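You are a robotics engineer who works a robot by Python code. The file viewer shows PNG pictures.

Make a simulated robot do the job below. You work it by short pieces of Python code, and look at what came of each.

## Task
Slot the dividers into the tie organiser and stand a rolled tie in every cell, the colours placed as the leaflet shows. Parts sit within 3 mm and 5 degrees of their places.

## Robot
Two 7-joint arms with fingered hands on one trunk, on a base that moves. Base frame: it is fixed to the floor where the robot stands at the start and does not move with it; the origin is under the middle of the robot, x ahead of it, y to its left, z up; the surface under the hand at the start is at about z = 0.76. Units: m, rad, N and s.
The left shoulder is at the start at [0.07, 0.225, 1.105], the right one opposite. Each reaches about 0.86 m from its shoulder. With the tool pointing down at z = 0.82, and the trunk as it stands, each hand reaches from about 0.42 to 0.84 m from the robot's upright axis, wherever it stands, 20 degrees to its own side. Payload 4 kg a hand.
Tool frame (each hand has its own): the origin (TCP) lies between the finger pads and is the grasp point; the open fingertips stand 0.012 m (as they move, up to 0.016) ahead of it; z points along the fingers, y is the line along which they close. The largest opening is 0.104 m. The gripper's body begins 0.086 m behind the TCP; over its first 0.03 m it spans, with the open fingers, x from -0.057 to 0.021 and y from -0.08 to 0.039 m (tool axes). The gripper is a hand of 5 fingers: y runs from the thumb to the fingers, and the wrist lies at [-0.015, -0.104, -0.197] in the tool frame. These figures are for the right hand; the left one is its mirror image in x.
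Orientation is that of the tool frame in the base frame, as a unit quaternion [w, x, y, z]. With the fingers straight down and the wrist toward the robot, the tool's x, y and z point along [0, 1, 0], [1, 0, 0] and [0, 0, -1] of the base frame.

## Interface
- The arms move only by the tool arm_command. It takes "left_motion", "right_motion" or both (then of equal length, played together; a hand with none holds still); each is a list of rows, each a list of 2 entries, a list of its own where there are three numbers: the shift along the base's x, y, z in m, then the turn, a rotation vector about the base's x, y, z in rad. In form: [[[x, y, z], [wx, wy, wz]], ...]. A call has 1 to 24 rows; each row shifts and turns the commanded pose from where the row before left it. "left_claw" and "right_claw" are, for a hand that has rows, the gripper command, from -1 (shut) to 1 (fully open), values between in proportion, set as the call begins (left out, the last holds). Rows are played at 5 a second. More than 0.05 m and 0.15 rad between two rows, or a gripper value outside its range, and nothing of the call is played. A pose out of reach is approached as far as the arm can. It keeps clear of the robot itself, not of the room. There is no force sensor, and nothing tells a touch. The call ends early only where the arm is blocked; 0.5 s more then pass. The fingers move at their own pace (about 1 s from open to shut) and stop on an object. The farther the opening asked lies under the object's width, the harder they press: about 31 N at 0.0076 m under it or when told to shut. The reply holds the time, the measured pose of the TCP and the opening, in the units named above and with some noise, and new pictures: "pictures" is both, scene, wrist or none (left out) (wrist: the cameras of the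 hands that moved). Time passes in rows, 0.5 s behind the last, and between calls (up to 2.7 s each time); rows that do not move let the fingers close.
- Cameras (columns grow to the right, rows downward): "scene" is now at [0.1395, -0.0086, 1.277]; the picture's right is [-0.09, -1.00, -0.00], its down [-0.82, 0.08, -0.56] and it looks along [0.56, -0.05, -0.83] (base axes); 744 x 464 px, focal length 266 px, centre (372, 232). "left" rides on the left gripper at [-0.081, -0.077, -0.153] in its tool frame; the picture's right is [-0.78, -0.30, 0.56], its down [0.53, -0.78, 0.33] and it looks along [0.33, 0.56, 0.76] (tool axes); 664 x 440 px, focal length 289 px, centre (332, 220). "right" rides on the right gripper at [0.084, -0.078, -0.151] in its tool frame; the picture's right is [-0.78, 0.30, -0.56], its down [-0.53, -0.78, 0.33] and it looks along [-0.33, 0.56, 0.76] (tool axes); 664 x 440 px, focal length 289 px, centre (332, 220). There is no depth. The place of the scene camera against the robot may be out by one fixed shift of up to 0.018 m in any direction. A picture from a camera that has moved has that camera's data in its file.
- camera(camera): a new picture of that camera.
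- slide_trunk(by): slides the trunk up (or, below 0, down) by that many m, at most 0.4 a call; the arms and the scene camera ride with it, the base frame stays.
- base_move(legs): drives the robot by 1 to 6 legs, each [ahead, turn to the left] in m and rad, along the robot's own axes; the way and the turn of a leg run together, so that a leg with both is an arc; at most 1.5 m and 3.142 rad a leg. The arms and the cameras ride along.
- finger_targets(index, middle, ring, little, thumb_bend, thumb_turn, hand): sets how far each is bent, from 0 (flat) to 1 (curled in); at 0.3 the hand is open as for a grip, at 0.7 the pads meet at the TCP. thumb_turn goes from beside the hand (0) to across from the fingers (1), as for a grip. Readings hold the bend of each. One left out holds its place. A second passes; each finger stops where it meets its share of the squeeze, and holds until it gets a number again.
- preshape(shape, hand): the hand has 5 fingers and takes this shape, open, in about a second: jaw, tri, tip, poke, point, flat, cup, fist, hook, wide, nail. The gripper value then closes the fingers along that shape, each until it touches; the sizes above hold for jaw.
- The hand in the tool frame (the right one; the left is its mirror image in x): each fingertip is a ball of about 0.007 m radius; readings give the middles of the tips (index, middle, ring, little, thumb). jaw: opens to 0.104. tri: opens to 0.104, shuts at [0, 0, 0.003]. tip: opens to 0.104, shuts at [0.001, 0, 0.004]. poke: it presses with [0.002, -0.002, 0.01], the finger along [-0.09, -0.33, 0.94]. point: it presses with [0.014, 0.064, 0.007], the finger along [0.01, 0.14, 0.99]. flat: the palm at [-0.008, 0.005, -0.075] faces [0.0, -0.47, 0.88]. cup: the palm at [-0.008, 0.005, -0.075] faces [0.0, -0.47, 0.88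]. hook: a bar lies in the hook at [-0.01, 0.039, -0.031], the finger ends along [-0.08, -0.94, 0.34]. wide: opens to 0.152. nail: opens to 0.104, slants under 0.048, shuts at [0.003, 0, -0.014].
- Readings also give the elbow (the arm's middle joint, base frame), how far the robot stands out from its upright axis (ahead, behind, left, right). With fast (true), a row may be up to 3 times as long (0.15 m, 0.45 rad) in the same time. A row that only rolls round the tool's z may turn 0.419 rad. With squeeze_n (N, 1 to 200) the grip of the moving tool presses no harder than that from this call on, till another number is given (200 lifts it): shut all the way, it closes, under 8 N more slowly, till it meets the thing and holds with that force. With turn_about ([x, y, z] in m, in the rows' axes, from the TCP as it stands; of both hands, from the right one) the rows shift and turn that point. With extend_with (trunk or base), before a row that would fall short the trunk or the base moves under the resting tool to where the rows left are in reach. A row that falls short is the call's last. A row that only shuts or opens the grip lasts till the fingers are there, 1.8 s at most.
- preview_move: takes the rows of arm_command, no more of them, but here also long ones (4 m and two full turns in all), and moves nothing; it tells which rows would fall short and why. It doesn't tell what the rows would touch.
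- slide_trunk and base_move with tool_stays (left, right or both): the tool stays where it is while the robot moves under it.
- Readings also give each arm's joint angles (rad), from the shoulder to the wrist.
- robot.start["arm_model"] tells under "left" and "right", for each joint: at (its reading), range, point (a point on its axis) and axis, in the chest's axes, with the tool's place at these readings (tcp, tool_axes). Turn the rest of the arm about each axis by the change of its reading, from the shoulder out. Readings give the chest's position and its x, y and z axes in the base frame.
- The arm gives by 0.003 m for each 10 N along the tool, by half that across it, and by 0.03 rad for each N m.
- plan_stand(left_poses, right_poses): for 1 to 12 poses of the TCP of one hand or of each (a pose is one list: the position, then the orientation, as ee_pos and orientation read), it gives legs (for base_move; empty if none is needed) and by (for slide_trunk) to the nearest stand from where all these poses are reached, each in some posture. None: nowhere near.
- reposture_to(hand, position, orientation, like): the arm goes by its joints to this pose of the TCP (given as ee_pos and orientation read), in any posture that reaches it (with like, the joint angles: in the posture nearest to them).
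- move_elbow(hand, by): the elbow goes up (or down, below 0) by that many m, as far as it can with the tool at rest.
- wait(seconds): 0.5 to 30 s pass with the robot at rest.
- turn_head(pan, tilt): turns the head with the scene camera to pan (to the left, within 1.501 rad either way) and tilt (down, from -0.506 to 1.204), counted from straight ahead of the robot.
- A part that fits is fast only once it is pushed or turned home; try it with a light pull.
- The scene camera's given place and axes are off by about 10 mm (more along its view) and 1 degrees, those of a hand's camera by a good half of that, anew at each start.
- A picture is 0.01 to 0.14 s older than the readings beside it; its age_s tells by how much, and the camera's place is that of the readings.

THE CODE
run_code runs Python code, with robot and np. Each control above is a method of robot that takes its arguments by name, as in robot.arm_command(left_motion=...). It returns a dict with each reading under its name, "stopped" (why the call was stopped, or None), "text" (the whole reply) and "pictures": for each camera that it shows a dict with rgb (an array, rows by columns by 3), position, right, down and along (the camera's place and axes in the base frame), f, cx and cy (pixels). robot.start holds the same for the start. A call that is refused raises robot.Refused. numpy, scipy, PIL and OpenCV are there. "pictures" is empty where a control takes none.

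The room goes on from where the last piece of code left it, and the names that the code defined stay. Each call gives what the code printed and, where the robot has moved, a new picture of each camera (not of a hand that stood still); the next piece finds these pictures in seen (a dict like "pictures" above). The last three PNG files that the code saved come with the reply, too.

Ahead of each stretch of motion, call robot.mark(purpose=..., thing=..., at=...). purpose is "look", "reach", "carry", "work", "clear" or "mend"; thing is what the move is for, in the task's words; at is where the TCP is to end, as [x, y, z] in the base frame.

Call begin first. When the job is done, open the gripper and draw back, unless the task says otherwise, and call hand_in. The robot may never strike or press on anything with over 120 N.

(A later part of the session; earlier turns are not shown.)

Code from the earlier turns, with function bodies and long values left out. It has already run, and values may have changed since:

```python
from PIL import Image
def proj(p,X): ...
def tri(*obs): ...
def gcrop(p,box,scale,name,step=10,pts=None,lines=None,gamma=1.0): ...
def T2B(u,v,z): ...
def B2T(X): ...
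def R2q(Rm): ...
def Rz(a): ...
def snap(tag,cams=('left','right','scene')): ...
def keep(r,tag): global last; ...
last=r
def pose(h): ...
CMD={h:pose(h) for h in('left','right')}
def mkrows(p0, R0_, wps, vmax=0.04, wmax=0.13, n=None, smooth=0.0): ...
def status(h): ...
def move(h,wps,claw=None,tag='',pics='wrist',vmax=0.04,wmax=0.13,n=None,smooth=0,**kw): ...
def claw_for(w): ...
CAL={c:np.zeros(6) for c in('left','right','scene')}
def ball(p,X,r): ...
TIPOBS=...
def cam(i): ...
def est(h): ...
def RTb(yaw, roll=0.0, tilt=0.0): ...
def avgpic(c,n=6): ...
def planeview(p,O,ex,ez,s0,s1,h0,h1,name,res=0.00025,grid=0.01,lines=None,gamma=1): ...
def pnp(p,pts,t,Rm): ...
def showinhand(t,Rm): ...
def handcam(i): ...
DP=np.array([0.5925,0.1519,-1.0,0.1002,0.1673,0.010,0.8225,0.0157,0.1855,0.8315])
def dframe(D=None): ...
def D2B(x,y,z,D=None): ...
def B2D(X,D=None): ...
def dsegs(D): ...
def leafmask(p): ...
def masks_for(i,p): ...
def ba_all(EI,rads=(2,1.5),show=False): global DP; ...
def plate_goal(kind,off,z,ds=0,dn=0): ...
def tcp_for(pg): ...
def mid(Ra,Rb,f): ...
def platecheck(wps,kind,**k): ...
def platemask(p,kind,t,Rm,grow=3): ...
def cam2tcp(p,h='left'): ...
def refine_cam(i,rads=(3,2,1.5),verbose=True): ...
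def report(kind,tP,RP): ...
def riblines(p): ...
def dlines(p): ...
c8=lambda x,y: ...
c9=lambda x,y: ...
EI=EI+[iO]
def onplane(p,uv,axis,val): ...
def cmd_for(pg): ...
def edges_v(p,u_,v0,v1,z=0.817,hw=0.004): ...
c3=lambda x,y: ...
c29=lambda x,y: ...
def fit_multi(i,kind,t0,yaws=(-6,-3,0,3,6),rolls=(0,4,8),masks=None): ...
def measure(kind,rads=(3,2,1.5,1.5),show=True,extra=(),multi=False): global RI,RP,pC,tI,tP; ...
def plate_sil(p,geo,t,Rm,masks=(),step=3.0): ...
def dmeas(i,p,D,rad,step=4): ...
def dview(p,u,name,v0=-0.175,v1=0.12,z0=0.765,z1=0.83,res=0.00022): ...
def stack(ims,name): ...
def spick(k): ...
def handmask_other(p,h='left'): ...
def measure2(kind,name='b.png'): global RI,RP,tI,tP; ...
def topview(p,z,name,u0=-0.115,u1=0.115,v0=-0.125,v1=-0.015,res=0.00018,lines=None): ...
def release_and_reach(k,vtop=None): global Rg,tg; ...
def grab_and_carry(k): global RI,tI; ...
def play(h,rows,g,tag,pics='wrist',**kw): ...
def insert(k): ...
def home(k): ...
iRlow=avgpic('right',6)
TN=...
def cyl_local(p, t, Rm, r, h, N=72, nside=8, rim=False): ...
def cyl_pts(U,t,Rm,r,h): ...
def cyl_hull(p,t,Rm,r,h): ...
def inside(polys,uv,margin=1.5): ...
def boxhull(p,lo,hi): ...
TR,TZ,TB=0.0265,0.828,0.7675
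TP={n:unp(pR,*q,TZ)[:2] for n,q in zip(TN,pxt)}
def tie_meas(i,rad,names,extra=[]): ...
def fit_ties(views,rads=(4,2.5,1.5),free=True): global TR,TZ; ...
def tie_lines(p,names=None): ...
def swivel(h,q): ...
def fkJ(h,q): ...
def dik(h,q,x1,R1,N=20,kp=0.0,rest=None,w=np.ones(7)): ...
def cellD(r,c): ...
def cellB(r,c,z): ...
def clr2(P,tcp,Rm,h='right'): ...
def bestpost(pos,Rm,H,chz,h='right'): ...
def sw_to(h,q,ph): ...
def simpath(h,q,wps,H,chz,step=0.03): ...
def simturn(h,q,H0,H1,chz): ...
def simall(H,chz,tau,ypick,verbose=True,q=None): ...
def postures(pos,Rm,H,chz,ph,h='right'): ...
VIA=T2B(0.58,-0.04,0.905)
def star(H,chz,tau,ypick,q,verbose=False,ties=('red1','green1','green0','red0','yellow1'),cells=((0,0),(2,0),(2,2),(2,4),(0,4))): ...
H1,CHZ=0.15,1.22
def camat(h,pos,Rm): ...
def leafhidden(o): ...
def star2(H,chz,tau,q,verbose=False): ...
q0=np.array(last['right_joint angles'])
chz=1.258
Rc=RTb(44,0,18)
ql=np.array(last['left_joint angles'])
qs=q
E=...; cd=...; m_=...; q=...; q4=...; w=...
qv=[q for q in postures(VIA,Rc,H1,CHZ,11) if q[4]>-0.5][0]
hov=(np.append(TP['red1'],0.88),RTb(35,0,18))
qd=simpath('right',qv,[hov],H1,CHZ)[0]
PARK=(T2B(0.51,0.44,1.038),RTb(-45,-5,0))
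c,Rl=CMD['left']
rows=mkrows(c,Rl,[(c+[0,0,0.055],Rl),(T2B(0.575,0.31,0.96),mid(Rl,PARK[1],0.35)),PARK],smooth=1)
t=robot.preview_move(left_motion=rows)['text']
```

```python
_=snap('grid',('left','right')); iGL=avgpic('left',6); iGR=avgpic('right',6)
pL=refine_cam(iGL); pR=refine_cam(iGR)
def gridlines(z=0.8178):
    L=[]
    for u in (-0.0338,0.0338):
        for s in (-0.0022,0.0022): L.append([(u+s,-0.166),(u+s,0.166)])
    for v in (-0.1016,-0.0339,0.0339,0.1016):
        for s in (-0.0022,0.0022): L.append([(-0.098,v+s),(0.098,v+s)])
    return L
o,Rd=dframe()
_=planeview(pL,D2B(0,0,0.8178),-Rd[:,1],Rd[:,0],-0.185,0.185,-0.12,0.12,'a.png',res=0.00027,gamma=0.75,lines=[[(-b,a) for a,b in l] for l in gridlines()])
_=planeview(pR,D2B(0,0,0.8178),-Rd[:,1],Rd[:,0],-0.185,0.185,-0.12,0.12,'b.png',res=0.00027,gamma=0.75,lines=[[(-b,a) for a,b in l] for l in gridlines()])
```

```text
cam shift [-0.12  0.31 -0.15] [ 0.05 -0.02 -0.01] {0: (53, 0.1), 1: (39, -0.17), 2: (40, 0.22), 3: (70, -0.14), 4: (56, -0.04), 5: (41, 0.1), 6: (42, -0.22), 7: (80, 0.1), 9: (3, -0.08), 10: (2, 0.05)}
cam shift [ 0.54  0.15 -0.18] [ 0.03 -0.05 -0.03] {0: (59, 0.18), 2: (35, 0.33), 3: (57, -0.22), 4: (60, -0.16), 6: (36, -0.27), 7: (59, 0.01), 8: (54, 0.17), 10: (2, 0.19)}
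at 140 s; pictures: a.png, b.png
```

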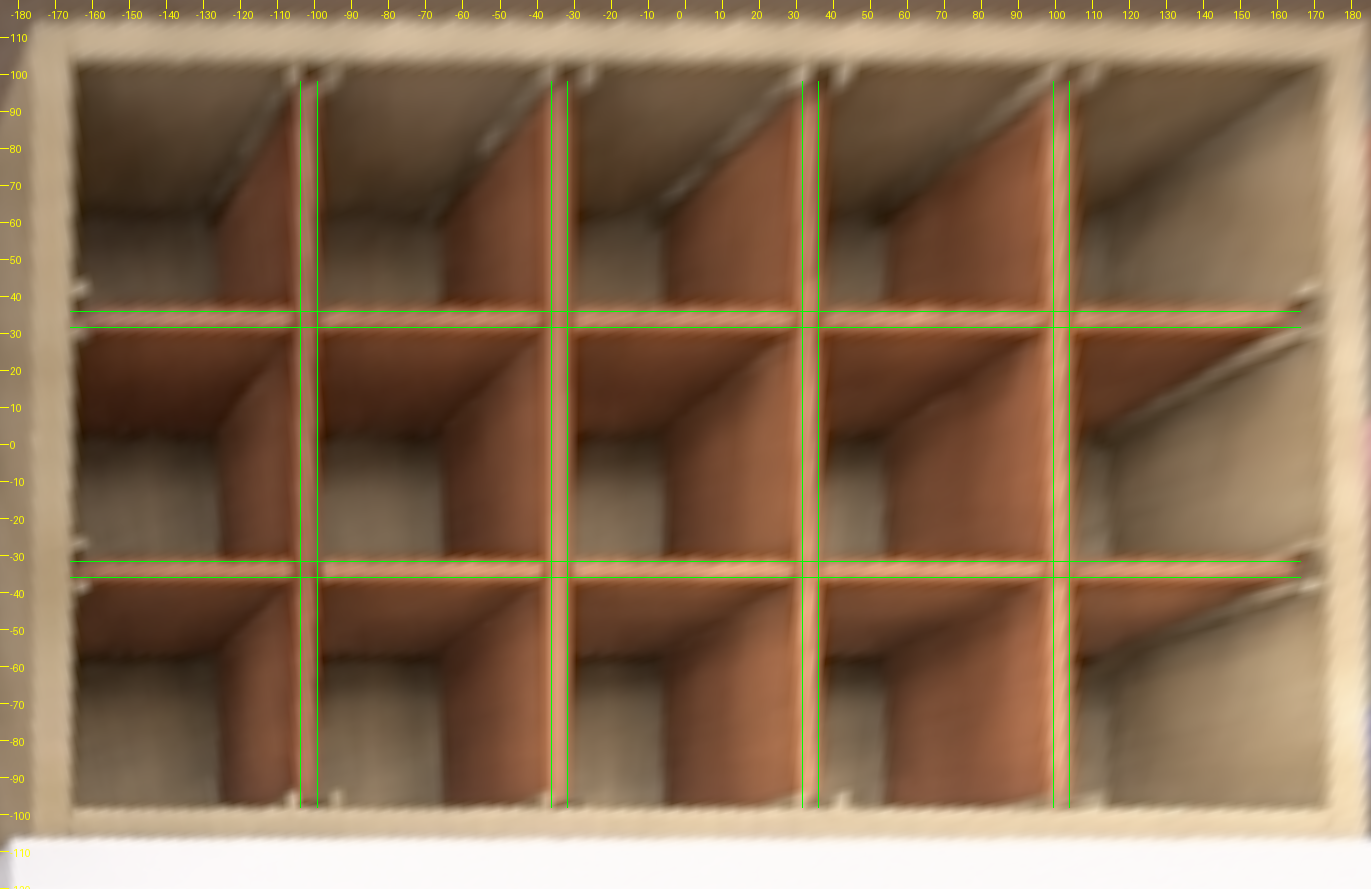

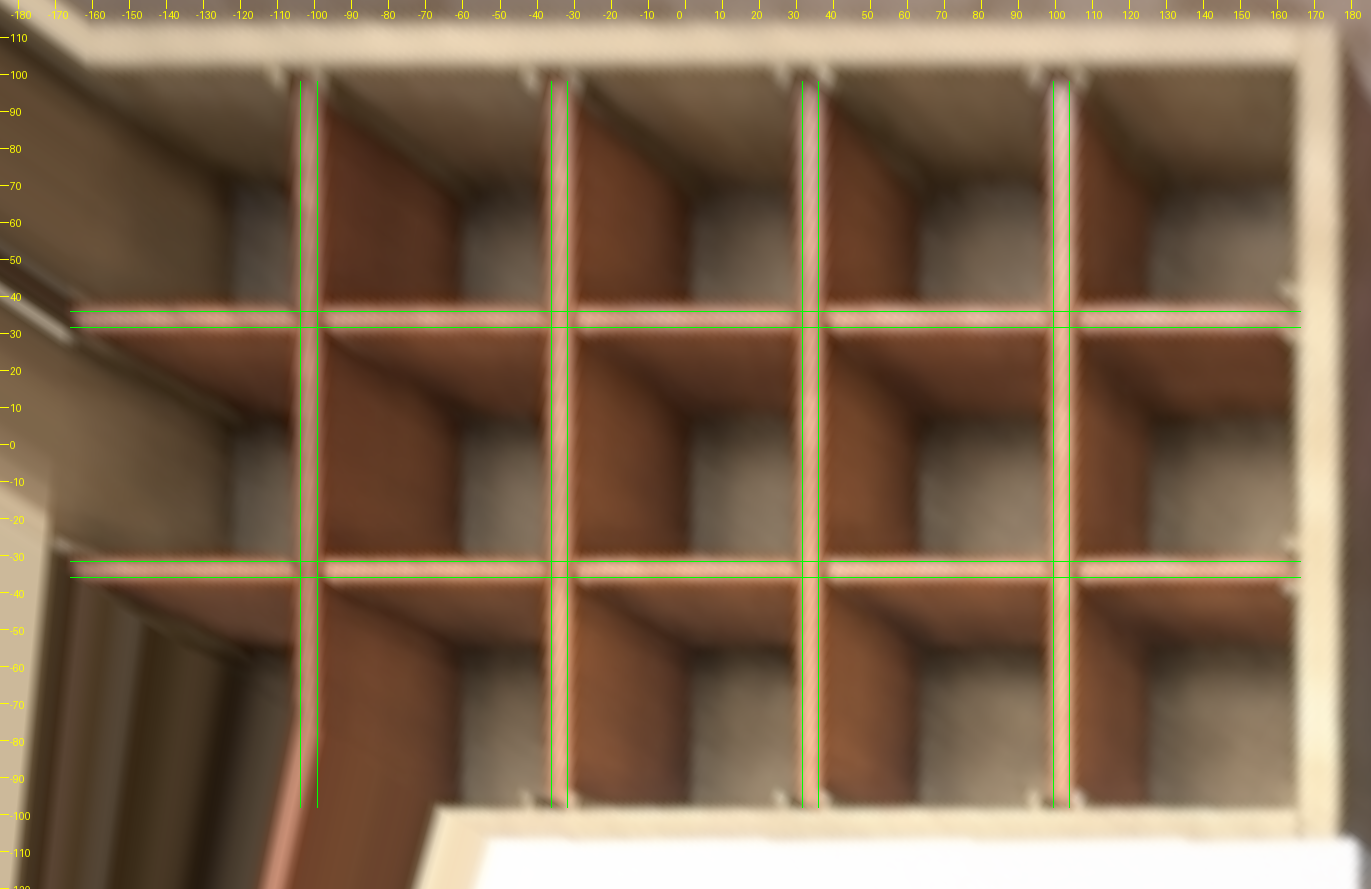

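```python
robot.mark(purpose='reach',thing='red tie',at=np.append(TP['red1'],0.824).tolist())
r=keep(robot.base_move(legs=[[0,0.674]],tool_stays='both'),'turn2'); print(r['stopped'],r['robot x, y, heading'],r['right_joint angles'],r['left_joint angles'],B2T(r['left_ee_pos']),B2T(r['right_ee_pos']))
print(r['text'][:400])
```

```text
None [-0.0001, -0.0019, 0.143] [0.86, 2.498, -0.815, 2.461, 1.895, -0.698, 0.384] [1.344, 0.613, -1.234, 1.119, 1.862, -1.168, -0.881] [0.5107 0.4362 1.0375] [ 0.4512 -0.2437  1.1643]
clock: 146.5
left_ee_pos: [0.6236, 0.2494, 1.0375]
left_orientation: [0.043, 0.973, 0.227, 0.009]
left_opening: 0.0154
left_shape: tri
left_bend: [0.64, 0.64, 0.95, 0.96, 0.65, 1.0]
left_fingertips: [[-0.0085, 0.0146, 0.0034], [0.0083, 0.0147, 0.0031], [0.0243, -0.0065, -0.0552], [0.0364, -0.0085, -0.0616], [-0.0005, -0.0167, 0.0023]]
left_joint angles: [1.344, 0.613, -1.234, 1.119, 1.862, -1.168,
at 147 s; pictures: scene, left
```

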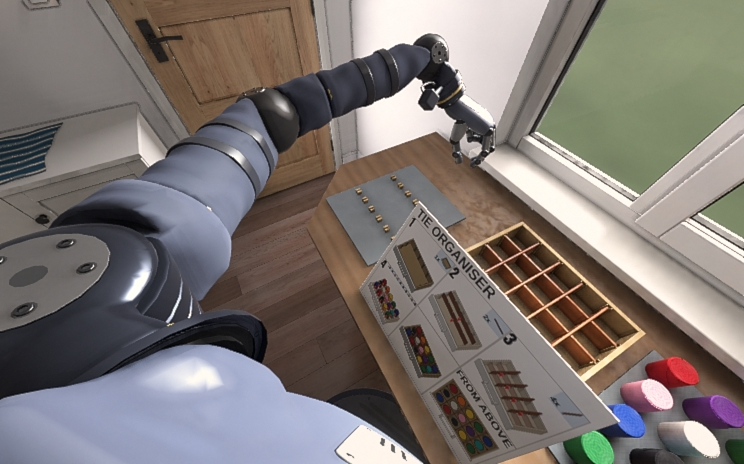

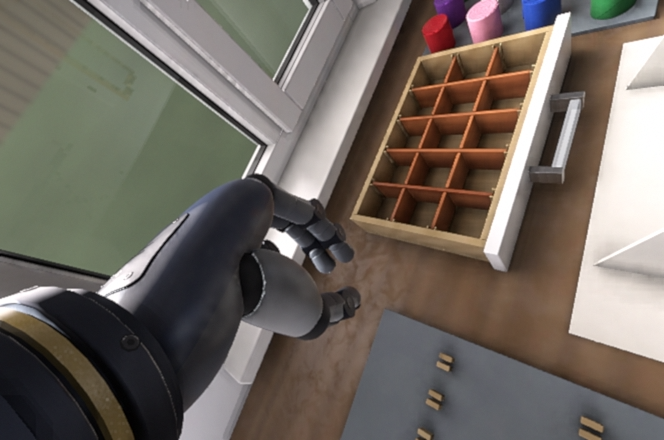

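```python
r=keep(robot.slide_trunk(by=-0.037),'trunk'); print(r['chest position'])
r=keep(robot.turn_head(pan=-0.52,tilt=0.9),'head2')
r=keep(robot.preshape(shape='tip',hand='right'),'tip'); print(r['right_fingertips'],r['right_bend'],r['right_opening'])
_=snap('tipshape'); iS=avgpic('scene',4); iR=avgpic('right',4); iL=avgpic('left',4)
H1=last['robot x, y, heading'][2]; CHZ=last['chest position'][2]
CMD['left']=est('left'); CMD['right']=est('right'); status('left'); status('right')
pL=refine_cam(iL); pR=refine_cam(iR)
p=cam(iS); t,Rm=pose('right'); uv=proj(p,t); print(uv)
gcrop(p,(int(uv[0])-90,int(uv[1])-130,min(744,int(uv[0])+160),int(uv[1])+70),5,'a.png',20,gamma=0.8)
gcrop(handcam(iR),(240,130,500,420),4,'b.png',20,gamma=0.8,lines=[ball(handcam(iR),np.array(x),0.007) for x in last['right_fingertips']])
```

```text
[-0.0001, 0.0001, 1.2185]
[[0.0001, 0.0584, 0.0022], [-0.0092, -0.0039, -0.0455], [-0.0251, -0.0072, -0.0525], [-0.0372, -0.0092, -0.0558], [-0.0004, -0.0593, 0.0018]] [0.31, 0.92, 0.93, 0.92, 0.3, 0.97] 0.103
left T [0.5122 0.4361 1.0011] err [-0.2 -1.   0.2] rot err deg [0.03 0.05 0.09] open 0.0154 
   elbow [0.1282 0.51   1.1625] leaf clr [0.288 0.204 0.157 0.137] q [1.346, 0.611, -1.234, 1.117, 1.862, -1.168, -0.88] chest z 1.2185 stopped None
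right T [ 0.4506 -0.2436  1.1272] err [-0.5  0.2 -0. ] rot err deg [-0.07  0.03  0.04] open 0.103 
   elbow [ 0.0945 -0.4395  1.3958] leaf clr [0.308 0.391 0.243 0.296] q [0.86, 2.499, -0.815, 2.461, 1.897, -0.696, 0.384] chest z 1.2185 stopped None
cam shift [-0.15 -0.27 -0.15] [-0.03  0.   -0.01] {0: (56, 0.08), 1: (41, -0.16), 2: (43, 0.22), 3: (74, -0.16), 4: (59, -0.05), 5: (43, 0.1), 6: (45, -0.26), 7: (80, 0.14), 9: (3, -0.05)}
cam shift [-0.53 -0.14  0.32] [ 0.04 -0.03  0.04] {0: (55, 0.2), 2: (37, 0.3), 3: (58, -0.18), 4: (56, -0.08), 6: (38, -0.26), 7: (60, -0.19), 8: (55, 0.25), 10: (2, 0.22)}
[533.8323 173.2136]
at 150 s; pictures: scene, right, left, a.png, b.png
```

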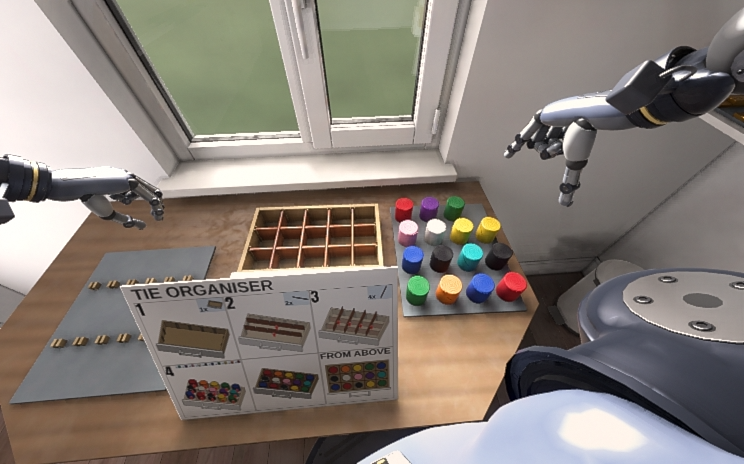

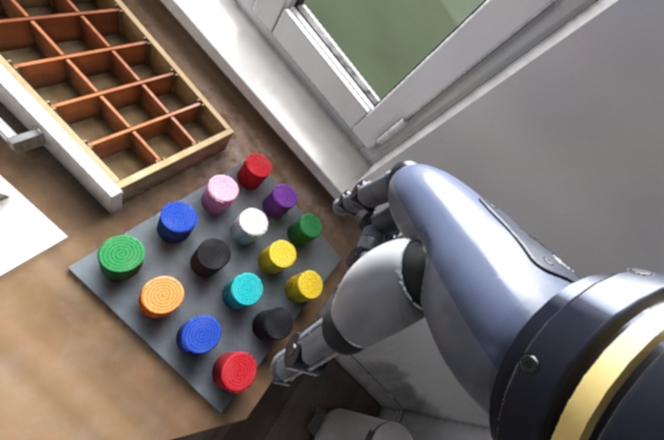

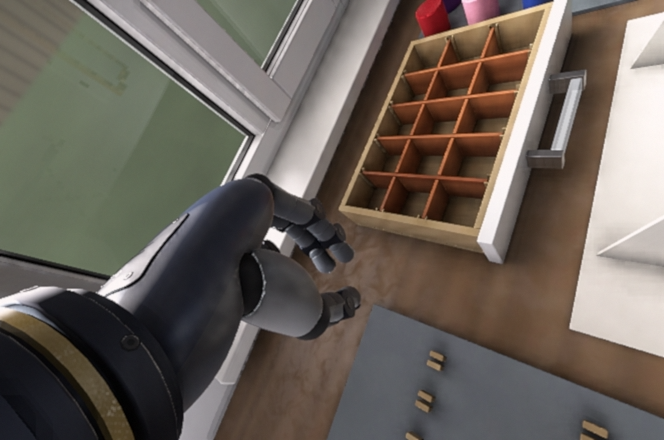

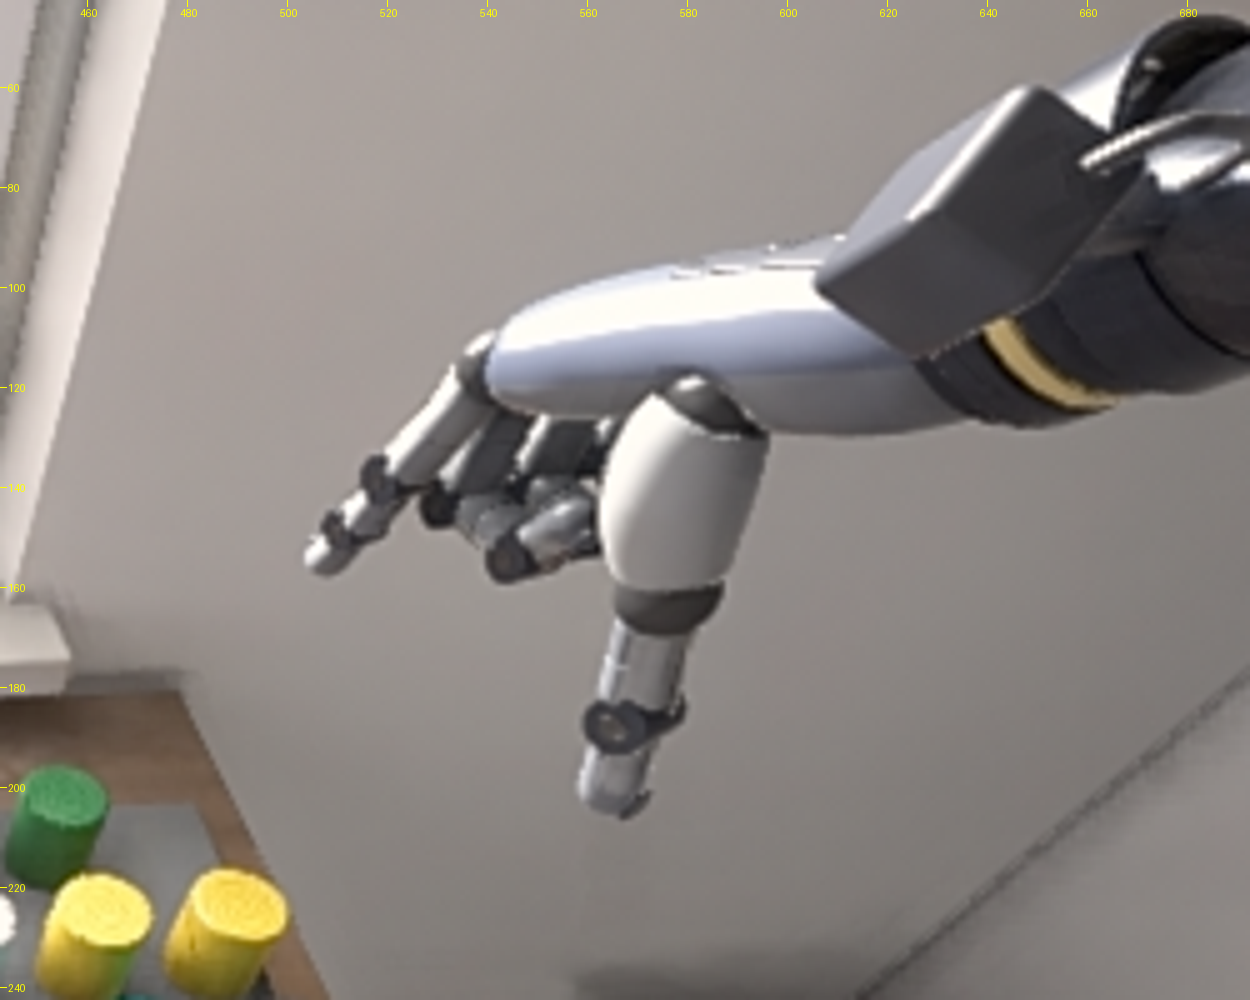

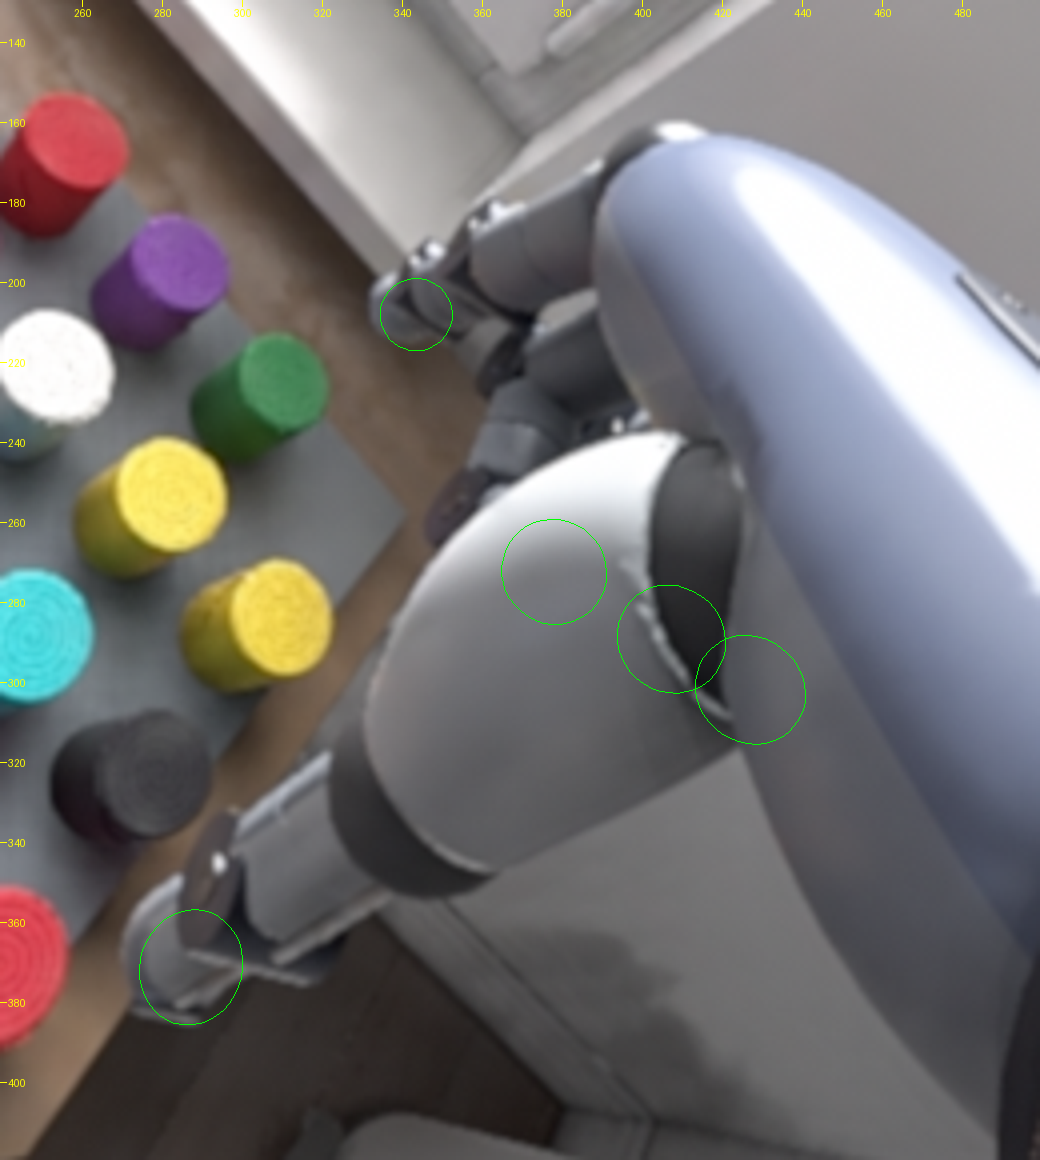

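```python
pSc=refine_cam(iS); pR=cam(iR); t,Rm=est('right')
for nm,a,b in (('index tip',(508,153),(341.3,205.5)),('thumb tip',(565.5,199.5),(284,369.5)),('index DIP',(509.5,148),(345,199)),('index PIP',(517,138),(360,190)),('mid PIP',(530,144),(364,219)),('mid DIP',(544,155),(351,256)),('thumb IP',(565,188),(292,349))):
    X,e=tri((pSc,*a),(pR,*b)); print(nm,(Rm.T@(X-t)*1000).round(1),np.round(e,4))
gcrop(pSc,(444,43,694,243),5,'a.png',20,gamma=0.8,lines=[ball(pSc,t+Rm@np.array(x),0.007) for x in last['right_fingertips']]+[ball(pSc,t+Rm@np.array(x),0.03) for x in ([0.084,-0.078,-0.151],[0.1,-0.1,-0.18])]+[ball(pSc,t+Rm@np.array([-0.015,-0.104,-0.197]),0.045)])
print(TIPOBS)
```

```text
cam shift [-0.63  0.85  0.14] [ 0.11 -0.03  0.17] {0: (36, 0.16), 1: (18, 0.06), 2: (17, 0.16), 4: (38, 0.03), 5: (19, 0.01), 6: (18, -0.27), 7: (13, -1.24)}
index tip [ 3.4 57.7  0.9] [0.0003 0.0003]
thumb tip [  2.5 -59.8   0.2] [0.0001 0.0001]
index DIP [  7.6  55.5 -10.6] [0. 0.]
index PIP [ 10.3  49.  -33.2] [0.0004 0.0004]
mid PIP [ -0.   32.1 -31.1] [0.0009 0.0009]
mid DIP [  1.2   3.2 -31. ] [0.0011 0.0011]
thumb IP [ 10.3 -52.7 -17.8] [0.0008 0.0008]
{'left': [([-0.0089, 0.0175, 0.0045], (343.2, 249.9)), ([0.0089, 0.0164, 0.004], (324.5, 262.3)), ([-0.0006, -0.0169, 0.0024], (350.4, 299)), ([-0.006, 0.0585, 0.003], (324, 207.7)), ([0.0003, -0.0588, 0.002], (372.2, 369.3))], 'right': []}
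at 150 s; pictures: a.png
```

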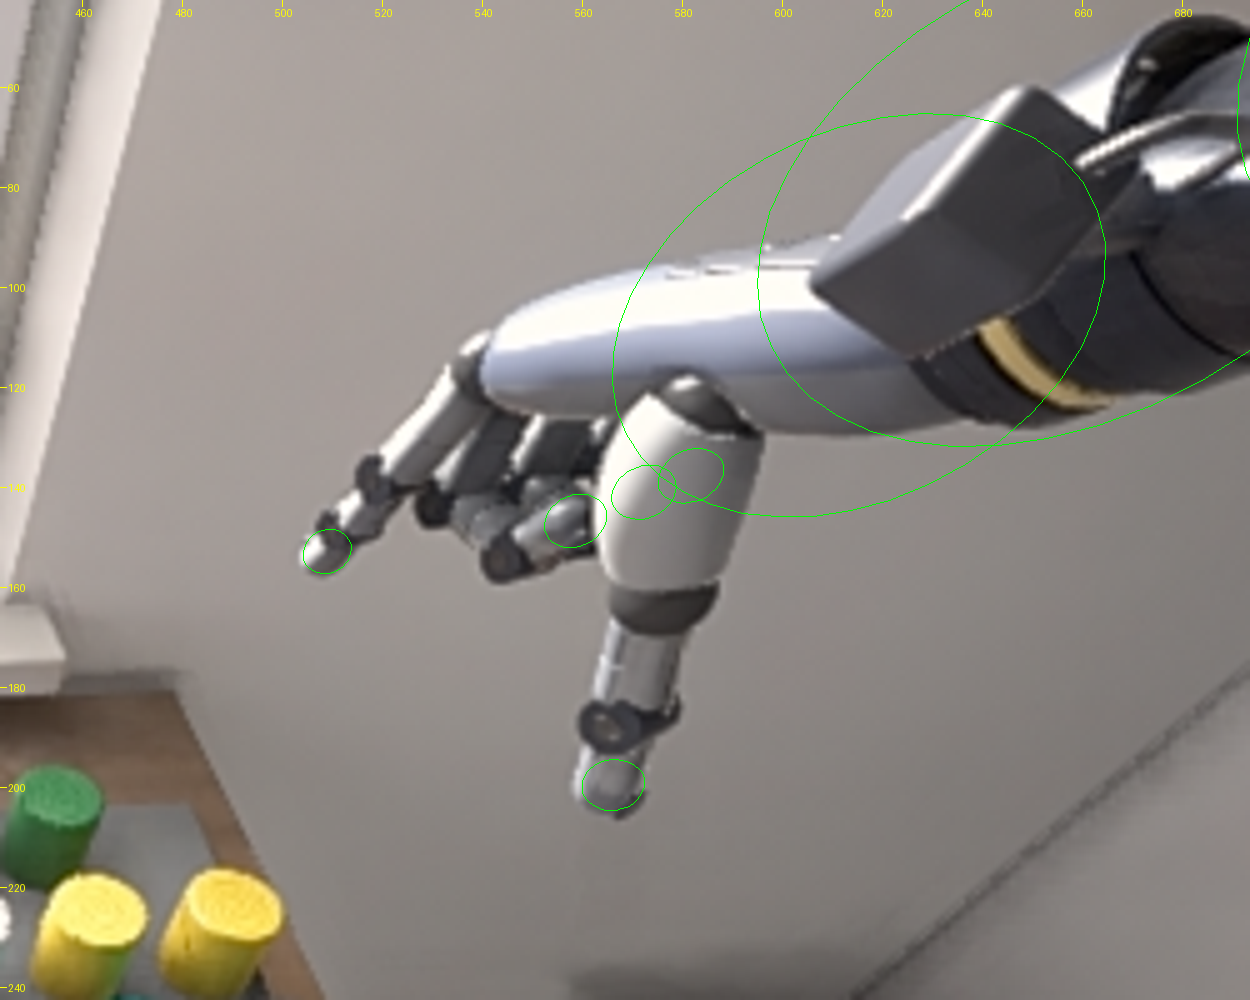

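```python
print(EI, DP)
TIPOBS['right']=[([0.0003,0.0582,0.0024],(341.3,205.5)),([-0.0002,-0.059,0.002],(284,369.5))]
EI=sorted(set(EI)|{iS,iR,iL,iGL,iGR,iRlow})
DP_old=DP.copy(); CAL_old={k:v.copy() for k,v in CAL.items()}
ba_all(EI)
print((DP-DP_old)*1000)
```

```text
[0, 1, 2, 3, 4, 5, 7, 10, 12, 13, 14, 15, 18, 20] [ 0.5925  0.152  -0.7514  0.0999  0.1677  0.01    0.8229  0.016   0.1859  0.8312]
left [-0.06 -0.15 -0.4 ] [ -4.9  -4.5 -11.4] sd [0.06 0.05 0.06] [0.4 0.4 0.7]
right [0.29 0.15 0.33] [11.7  0.4 -2.9] sd [0.1  0.1  0.07] [0.6 0.7 1. ]
scene [0.13 0.05 0.23] [-0.4  1.2 10.2] sd [0.12 0.15 0.1 ] [1.9 1.5 1.1]
DP [ 0.5931  0.1514 -0.6663  0.1     0.168   0.0102  0.8224  0.016   0.1864  0.8308] 
sd [0.0005 0.0003 0.0709 0.0001 0.0002 0.     0.0009 0.     0.0003 0.0008]
0 start scene (100, [-0.04, -0.26, 0.1, None, -0.07, -0.27, -0.13, None, None, None, None]) [ 0.7 -0.2 -0.2] [ 0.02  0.01 -0.07]
1 start right (265, [0.03, None, 0.03, 0.02, -0.05, None, -0.06, -0.14, 0.12, None, None]) [0.2 0.  0. ] [-0.03  0.01  0.  ]
2 start left (439, [-0.12, 0.08, -0.18, 0.14, 0.05, 0.01, 0.32, 0.1, -0.25, None, None]) [ 0.2 -0.8 -0.3] [-0.    0.01  0.03]
3 up left (421, [-0.01, -0.01, -0.04, 0.01, -0.0, 0.07, 0.11, 0.03, 0.04, None, None]) [-0.  -0.4 -0.2] [-0.03  0.03 -0.  ]
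4 up right (276, [0.11, None, 0.05, -0.02, -0.08, None, -0.21, -0.07, 0.08, None, None]) [ 0.1 -0.   0. ] [ 0.   -0.02 -0.02]
5 up scene (151, [-0.01, -0.16, 0.21, 0.24, -0.08, -0.14, -0.02, -0.36, None, None, None]) [ 0.4 -0.1 -0.4] [-0.02 -0.01 -0.01]
7 L_a left (381, [0.03, -0.12, 0.03, 0.09, 0.03, 0.24, -0.07, 0.11, -0.14, None, None]) [-0.2  0.2  0.5] [-0.03 -0.02 -0.  ]
10 L_c left (158, [0.11, None, 0.23, -0.05, -0.04, None, -0.28, 0.02, 0.06, None, None]) [-0.   0.7 -0.3] [ 0.03 -0.03  0.02]
12 head scene (152, [0.02, -0.09, 0.14, 0.13, -0.03, -0.06, -0.05, -0.16, None, None, None]) [-0.5 -0.4  0.3] [-0.11  0.03 -0.03]
13 L_d left (154, [0.12, None, 0.26, -0.04, -0.02, None, -0.22, 0.0, 0.05, None, None]) [-0. -0.  0.] [-0.02 -0.    0.05]
14 L_d right (271, [0.07, None, 0.08, -0.02, -0.11, None, -0.11, -0.02, 0.04, None, None]) [ 0.   0.2 -0.2] [0.02 0.04 0.01]
15 L1_hover left (189, [0.06, None, 0.34, None, -0.11, None, -0.4, 0.01, 0.01, None, None]) [-0.1 -0.1 -0. ] [ 0.02 -0.   -0.01]
18 L1_lift left (210, [0.06, None, 0.3, -0.06, -0.1, None, -0.27, 0.08, 0.01, None, None]) [ 0.3 -0.3  0. ] [ 0.01 -0.01 -0.05]
20 L1_over left (201, [-0.29, 0.14, -0.43, None, 0.28, -0.08, 0.31, None, None, None, None]) [-0.1  0.1  0.4] [-0.18 -0.03 -0.03]
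72 tiesR_low right (267, [0.15, None, 0.28, -0.14, -0.03, None, -0.19, -0.07, 0.08, None, None]) [-0.5  0.   0.2] [0.01 0.02 0.01]
82 grid left (318, [0.07, -0.14, 0.17, -0.09, 0.01, 0.05, -0.22, 0.07, None, None, None]) [ 0.1  0.3 -0.1] [ 0.05 -0.03 -0.  ]
83 grid right (271, [0.13, None, 0.26, -0.14, -0.15, None, -0.24, 0.0, 0.15, None, None]) [ 0.5  0.  -0.1] [-0.   -0.04 -0.02]
86 tipshape left (331, [0.05, -0.13, 0.21, -0.11, -0.02, 0.05, -0.23, 0.09, None, None, None]) [-0.1 -0.2 -0.1] [-0.02  0.01 -0.  ]
87 tipshape right (268, [0.17, None, 0.24, -0.11, -0.05, None, -0.22, -0.22, 0.21, None, None]) [-0.3  0.1  0.3] [ 0.02 -0.02  0.03]
88 tipshape scene (118, [0.15, 0.05, 0.12, None, 0.07, 0.03, -0.31, -1.18, None, None, None]) [-0.4  0.7  0.2] [ 0.06 -0.07  0.14]
[ 0.524  -0.5609 85.1138  0.1032  0.2719  0.1454 -0.4577  0.0553  0.5291 -0.3767]
at 150 s; pictures: none, as the robot has not moved
```

```python
PITCH=0.068
def cellD(r,c): return np.array([(1-r)*PITCH,(2-c)*PITCH])
o,Rd=dframe()
for i in (78,51,58,65): refine_cam(i,verbose=False)
fit_ties([(iRlow,1),(iR,1),(iGR,1),(51,1),(58,1),(65,1),(iS,0.7)],rads=(2.5,1.5))
TT=np.array([B2T(np.append(TP[n],TZ))[:2] for n in TN]); G=np.array([[k//4,k%4,1] for k in range(15)],float)
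co=np.linalg.lstsq(G,TT,rcond=None)[0]; print(co,'resid mm',((TT-G@co)*1000).round(1).tolist())
for n,x in zip(TN,TT): print(n,x)
# free bottom height too
for tb in (0.765,0.7665,0.768):
    TB=tb; fit_ties([(51,1),(58,1),(65,1),(iR,1),(iRlow,1)],rads=(1.5,))
TB=0.767
```

```text
2.5 r 0.0251 ztop 0.8261 med 0.27 6821
1.5 r 0.0252 ztop 0.826 med 0.25 6726
[[ 0.0882 -0.0009]
 [-0.0007 -0.0762]
 [ 0.4265 -0.1029]] resid mm [[-0.2, -0.2], [0.2, 0.3], [0.1, 0.5], [-0.0, -0.3], [-0.1, -0.6], [-0.3, -0.3], [0.5, 0.4], [-0.6, -0.1], [-0.1, 0.2], [0.1, 0.2], [0.5, 0.2], [0.1, -0.1], [0.2, 0.3], [-0.2, -0.1], [-0.3, -0.2]]
green0 [ 0.4264 -0.1031]
orange [ 0.4259 -0.1789]
blue0 [ 0.4252 -0.2549]
red0 [ 0.4243 -0.3319]
blue1 [ 0.5146 -0.1044]
black0 [ 0.5137 -0.1803]
teal [ 0.5138 -0.2558]
black1 [ 0.512  -0.3326]
pink [ 0.6029 -0.1046]
white [ 0.6023 -0.1807]
yellow0 [ 0.602  -0.2569]
yellow1 [ 0.6008 -0.3335]
red1 [ 0.6914 -0.1053]
purple [ 0.6902 -0.182 ]
green1 [ 0.6893 -0.2583]
1.5 r 0.025 ztop 0.826 med 0.33 4293
1.5 r 0.025 ztop 0.826 med 0.3 4370
1.5 r 0.0252 ztop 0.826 med 0.27 4373
at 150 s; pictures: none, as the robot has not moved
```

```python
for k,n in enumerate(TN): TP[n]=T2B(*(G[k]@co),0)[:2]
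TR,TZ=0.025,0.8263
ims=[]
for i,box in ((69,(0.075,0.125,-0.11,-0.07)),(80,(0.075,0.125,-0.11,-0.07)),(61,(0.01,0.06,-0.11,-0.07)),(80,(0.14,0.18,-0.055,-0.015)),(77,(0.14,0.18,-0.055,-0.015)),(69,(0.075,0.125,0.07,0.11))):
    p=refine_cam(i,verbose=False)
    planeview(p,D2B(0,0,0.820),Rd[:,1],-Rd[:,0],box[0],box[1],-box[3],-box[2],'t.png',res=0.0001,grid=0.005,gamma=0.6); ims.append(Image.open('t.png').copy()); print(i,B2D(p['position']))
W=Image.new('RGB',(1520,820))
for k,im in enumerate(ims): W.paste(im,((k%3)*505,(k//3)*410))
W.save('a.png')
```

```text
69 [-0.085   0.1233  0.9712]
80 [-0.0828  0.1945  0.9688]
61 [-0.0841  0.0635  0.9665]
80 [-0.0828  0.1945  0.9688]
77 [-0.0831  0.1958  1.0267]
69 [-0.085   0.1233  0.9712]
at 150 s; pictures: t.png, a.png
```

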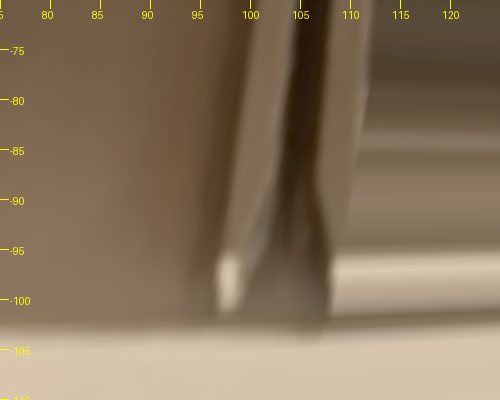

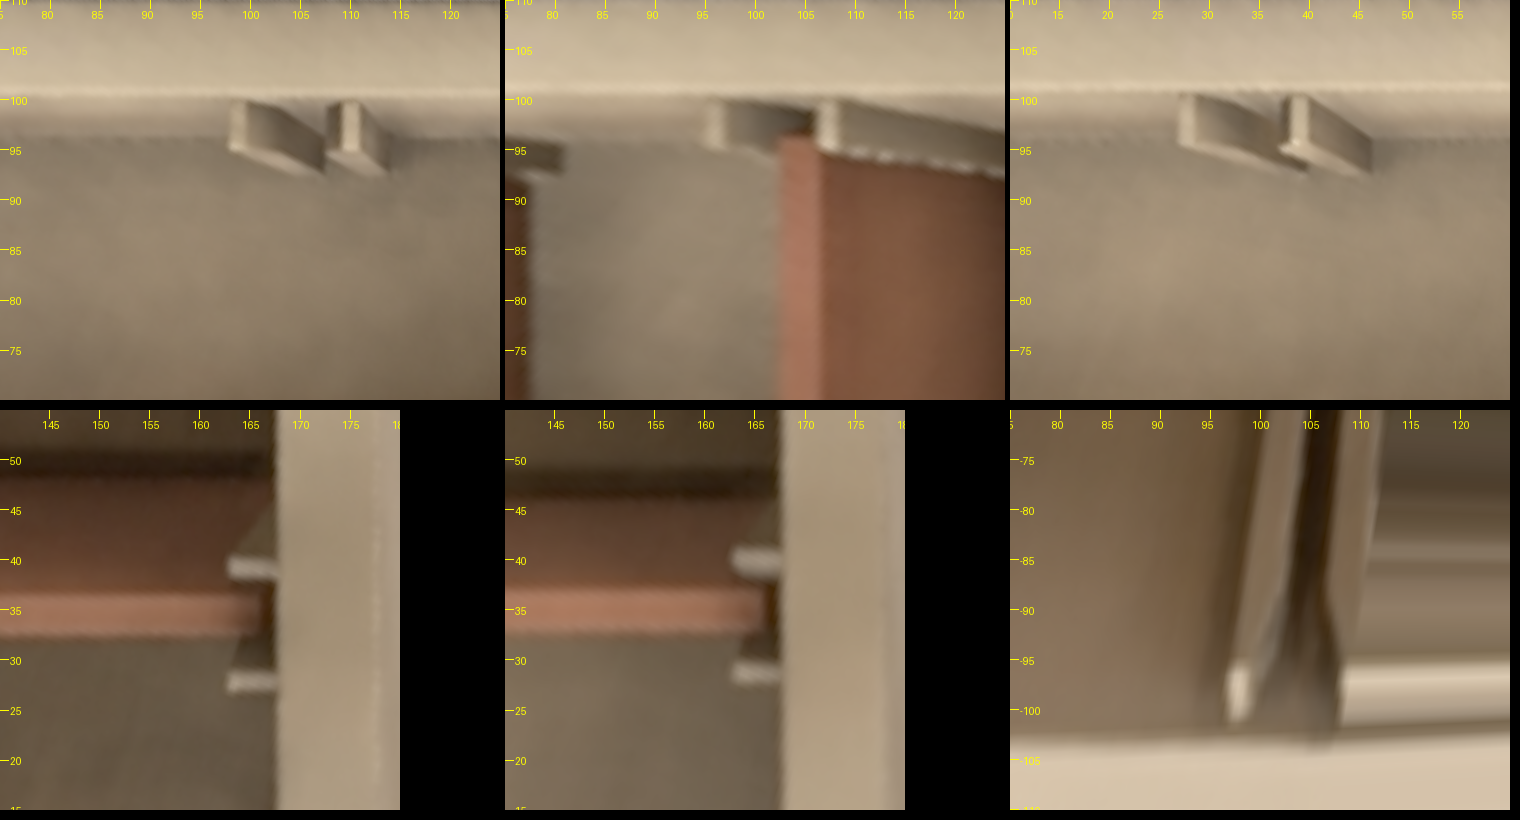

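```python
TAU=15; YD=DP[2]
qv=[q for q in postures(VIA,RTb(44,0,TAU),H1,CHZ,12) if q[4]>-0.5][0]; print(qv.round(2)); star2(H1,CHZ,TAU,qv)
hov=(np.append(TP['red1'],0.866),RTb(40,0,TAU))
qd=simpath('right',qv,[(np.append(TP['red1'],0.905),hov[1]),hov],H1,CHZ)[0]; print('qd',qd.round(2),swivel('right',qd))
robot.mark(purpose='reach',thing='red tie',at=np.append(TP['red1'],0.826).tolist())
r=keep(robot.reposture_to(hand='right',position=hov[0].tolist(),orientation=np.array(R2q(hov[1])).tolist(),like=qd.tolist()),'toT1')
CMD['right']=hov; status('right'); print(swivel('right',last['right_joint angles']), last['clock'])
_=snap('T1hover',('right',)); i=avgpic('right',3); p=cam(i)
gcrop(p,(60,60,500,440),3,'a.png',20,lines=tie_lines(p)+dlines(p),gamma=0.7)
```

```text
[ 1.42  1.32 -1.8   1.89  1.44 -0.54  0.37]
    red1:20 m0.67 c125 | green1:0 m0.63 c121 | green0:60 m0.23 c69 | red0:60 m0.31 c107 | yellow1:0 m0.46 c115 | blue1:60 m0.52 c100 
    00: m0.60 q4 0.71 c65 | 20: m0.61 q4 1.39 c83 | 24: m0.44 q4 1.94 c95
qd [ 1.3   1.2  -1.72  1.38  2.02 -0.55 -0.28] 15.358771404016498
right T [ 0.6907 -0.1053  0.8663] err [-0.4  0.3  0.3] rot err deg [ 0.29  0.07 -0.11] open 0.1038 
   elbow [ 0.4124 -0.3804  1.1715] leaf clr [0.292 0.321 0.334 0.254] q [1.222, 1.211, -1.616, 1.381, 1.969, -0.572, -0.264] chest z 1.2182 stopped None
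12.824250959285884 153.5
at 154 s; pictures: scene, right, a.png
```

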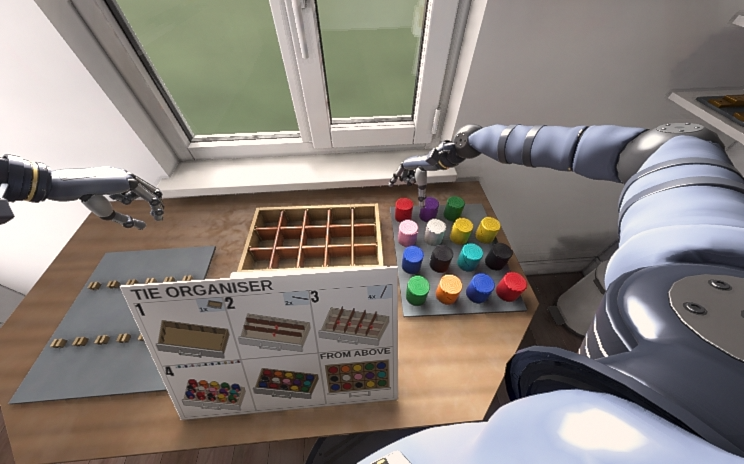

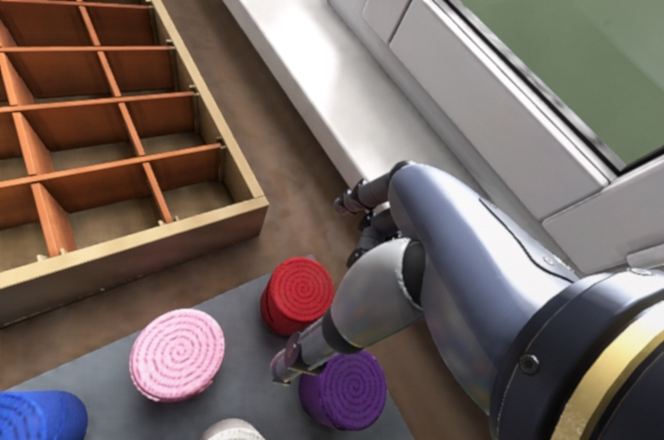

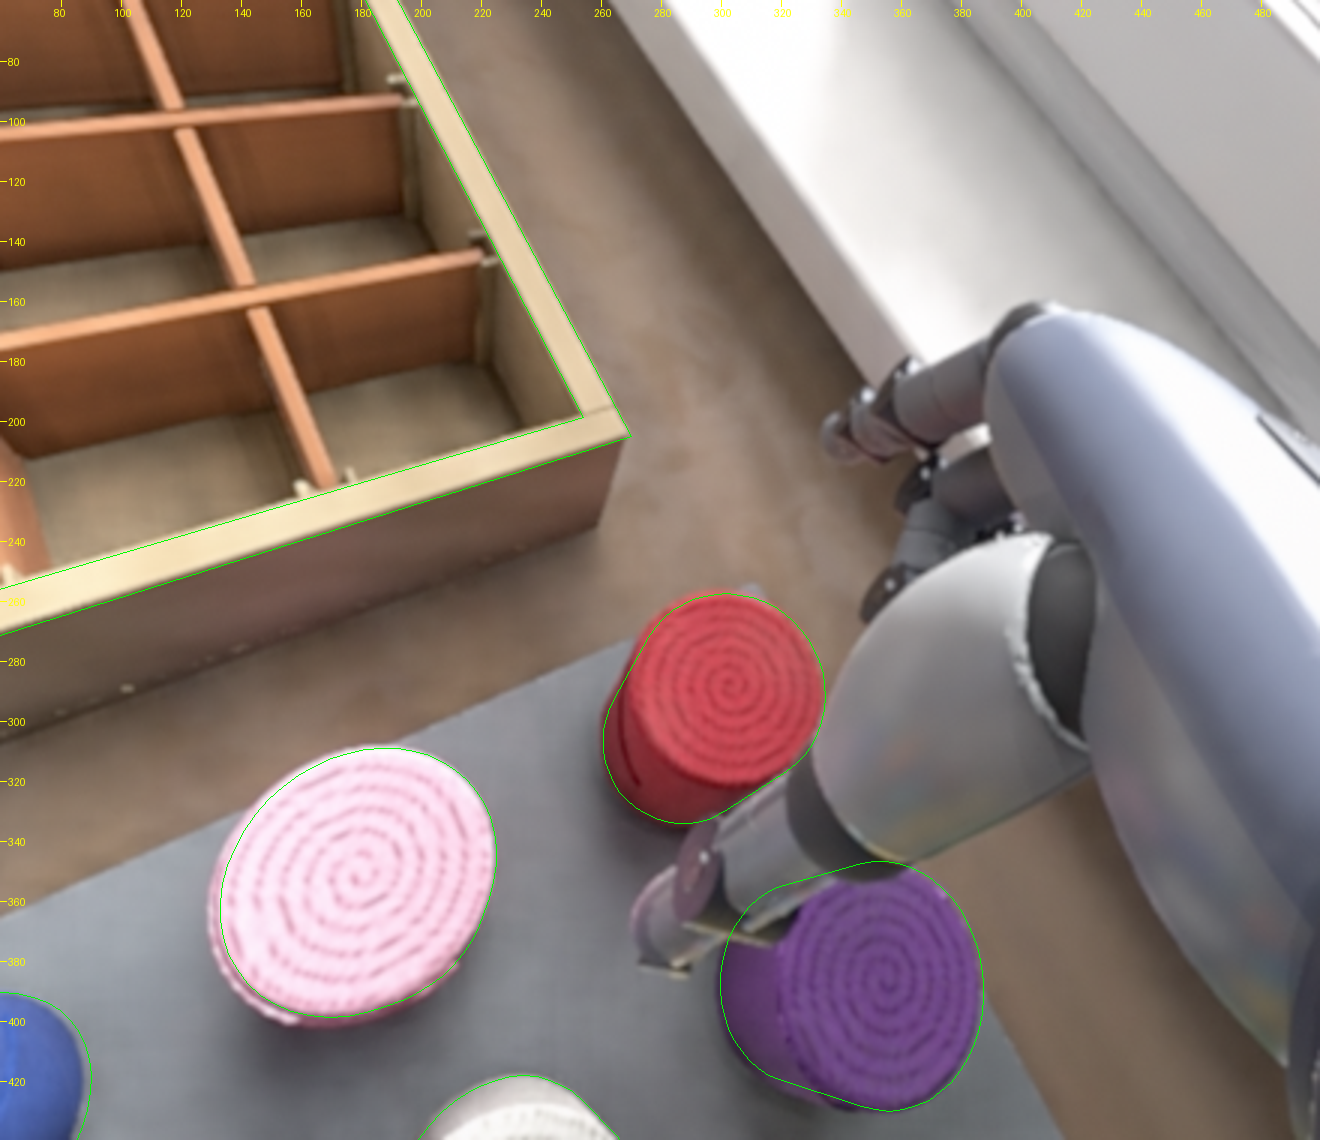

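```python
GP=np.array([0.0,0.0,0.006]); ZB=0.8218
Rp=hov[1]; tg=np.append(TP['red1'],ZB)-Rp@GP
r=move('right',[(tg+[0,0,0.012],Rp),(tg,Rp)],claw=claw_for(0.062),tag='T1down',vmax=0.013)
print(r['right_fingertips'])
i=avgpic('right',3); p=cam(i); t,Rm=est('right')
print([B2T(t+Rm@np.array(r['right_fingertips'][k])) for k in (0,4)])
gcrop(p,(200,160,460,400),5,'a.png',20,lines=tie_lines(p,['red1'])+[ball(handcam(i),np.array(r['right_fingertips'][k]),0.007) for k in (0,4)],gamma=0.7)
```

```text
right T [ 0.6919 -0.1076  0.8272] err [-0.2 -0.8 -0.4] rot err deg [ 0.15 -0.01 -0.1 ] open 0.0632 
   elbow [ 0.4197 -0.3706  1.1519] leaf clr [0.285 0.314 0.341 0.257] q [1.119, 1.157, -1.581, 1.293, 2.04, -0.524, -0.374] chest z 1.2182 stopped None
[[0.0004, 0.0376, 0.0041], [-0.0095, -0.0046, -0.0471], [-0.0248, -0.0068, -0.0546], [-0.0363, -0.008, -0.0616], [0.001, -0.0386, 0.0025]]
[array([ 0.7207, -0.0831,  0.8229]), array([ 0.6621, -0.1318,  0.8244])]
at 155 s; pictures: scene, right, a.png
```

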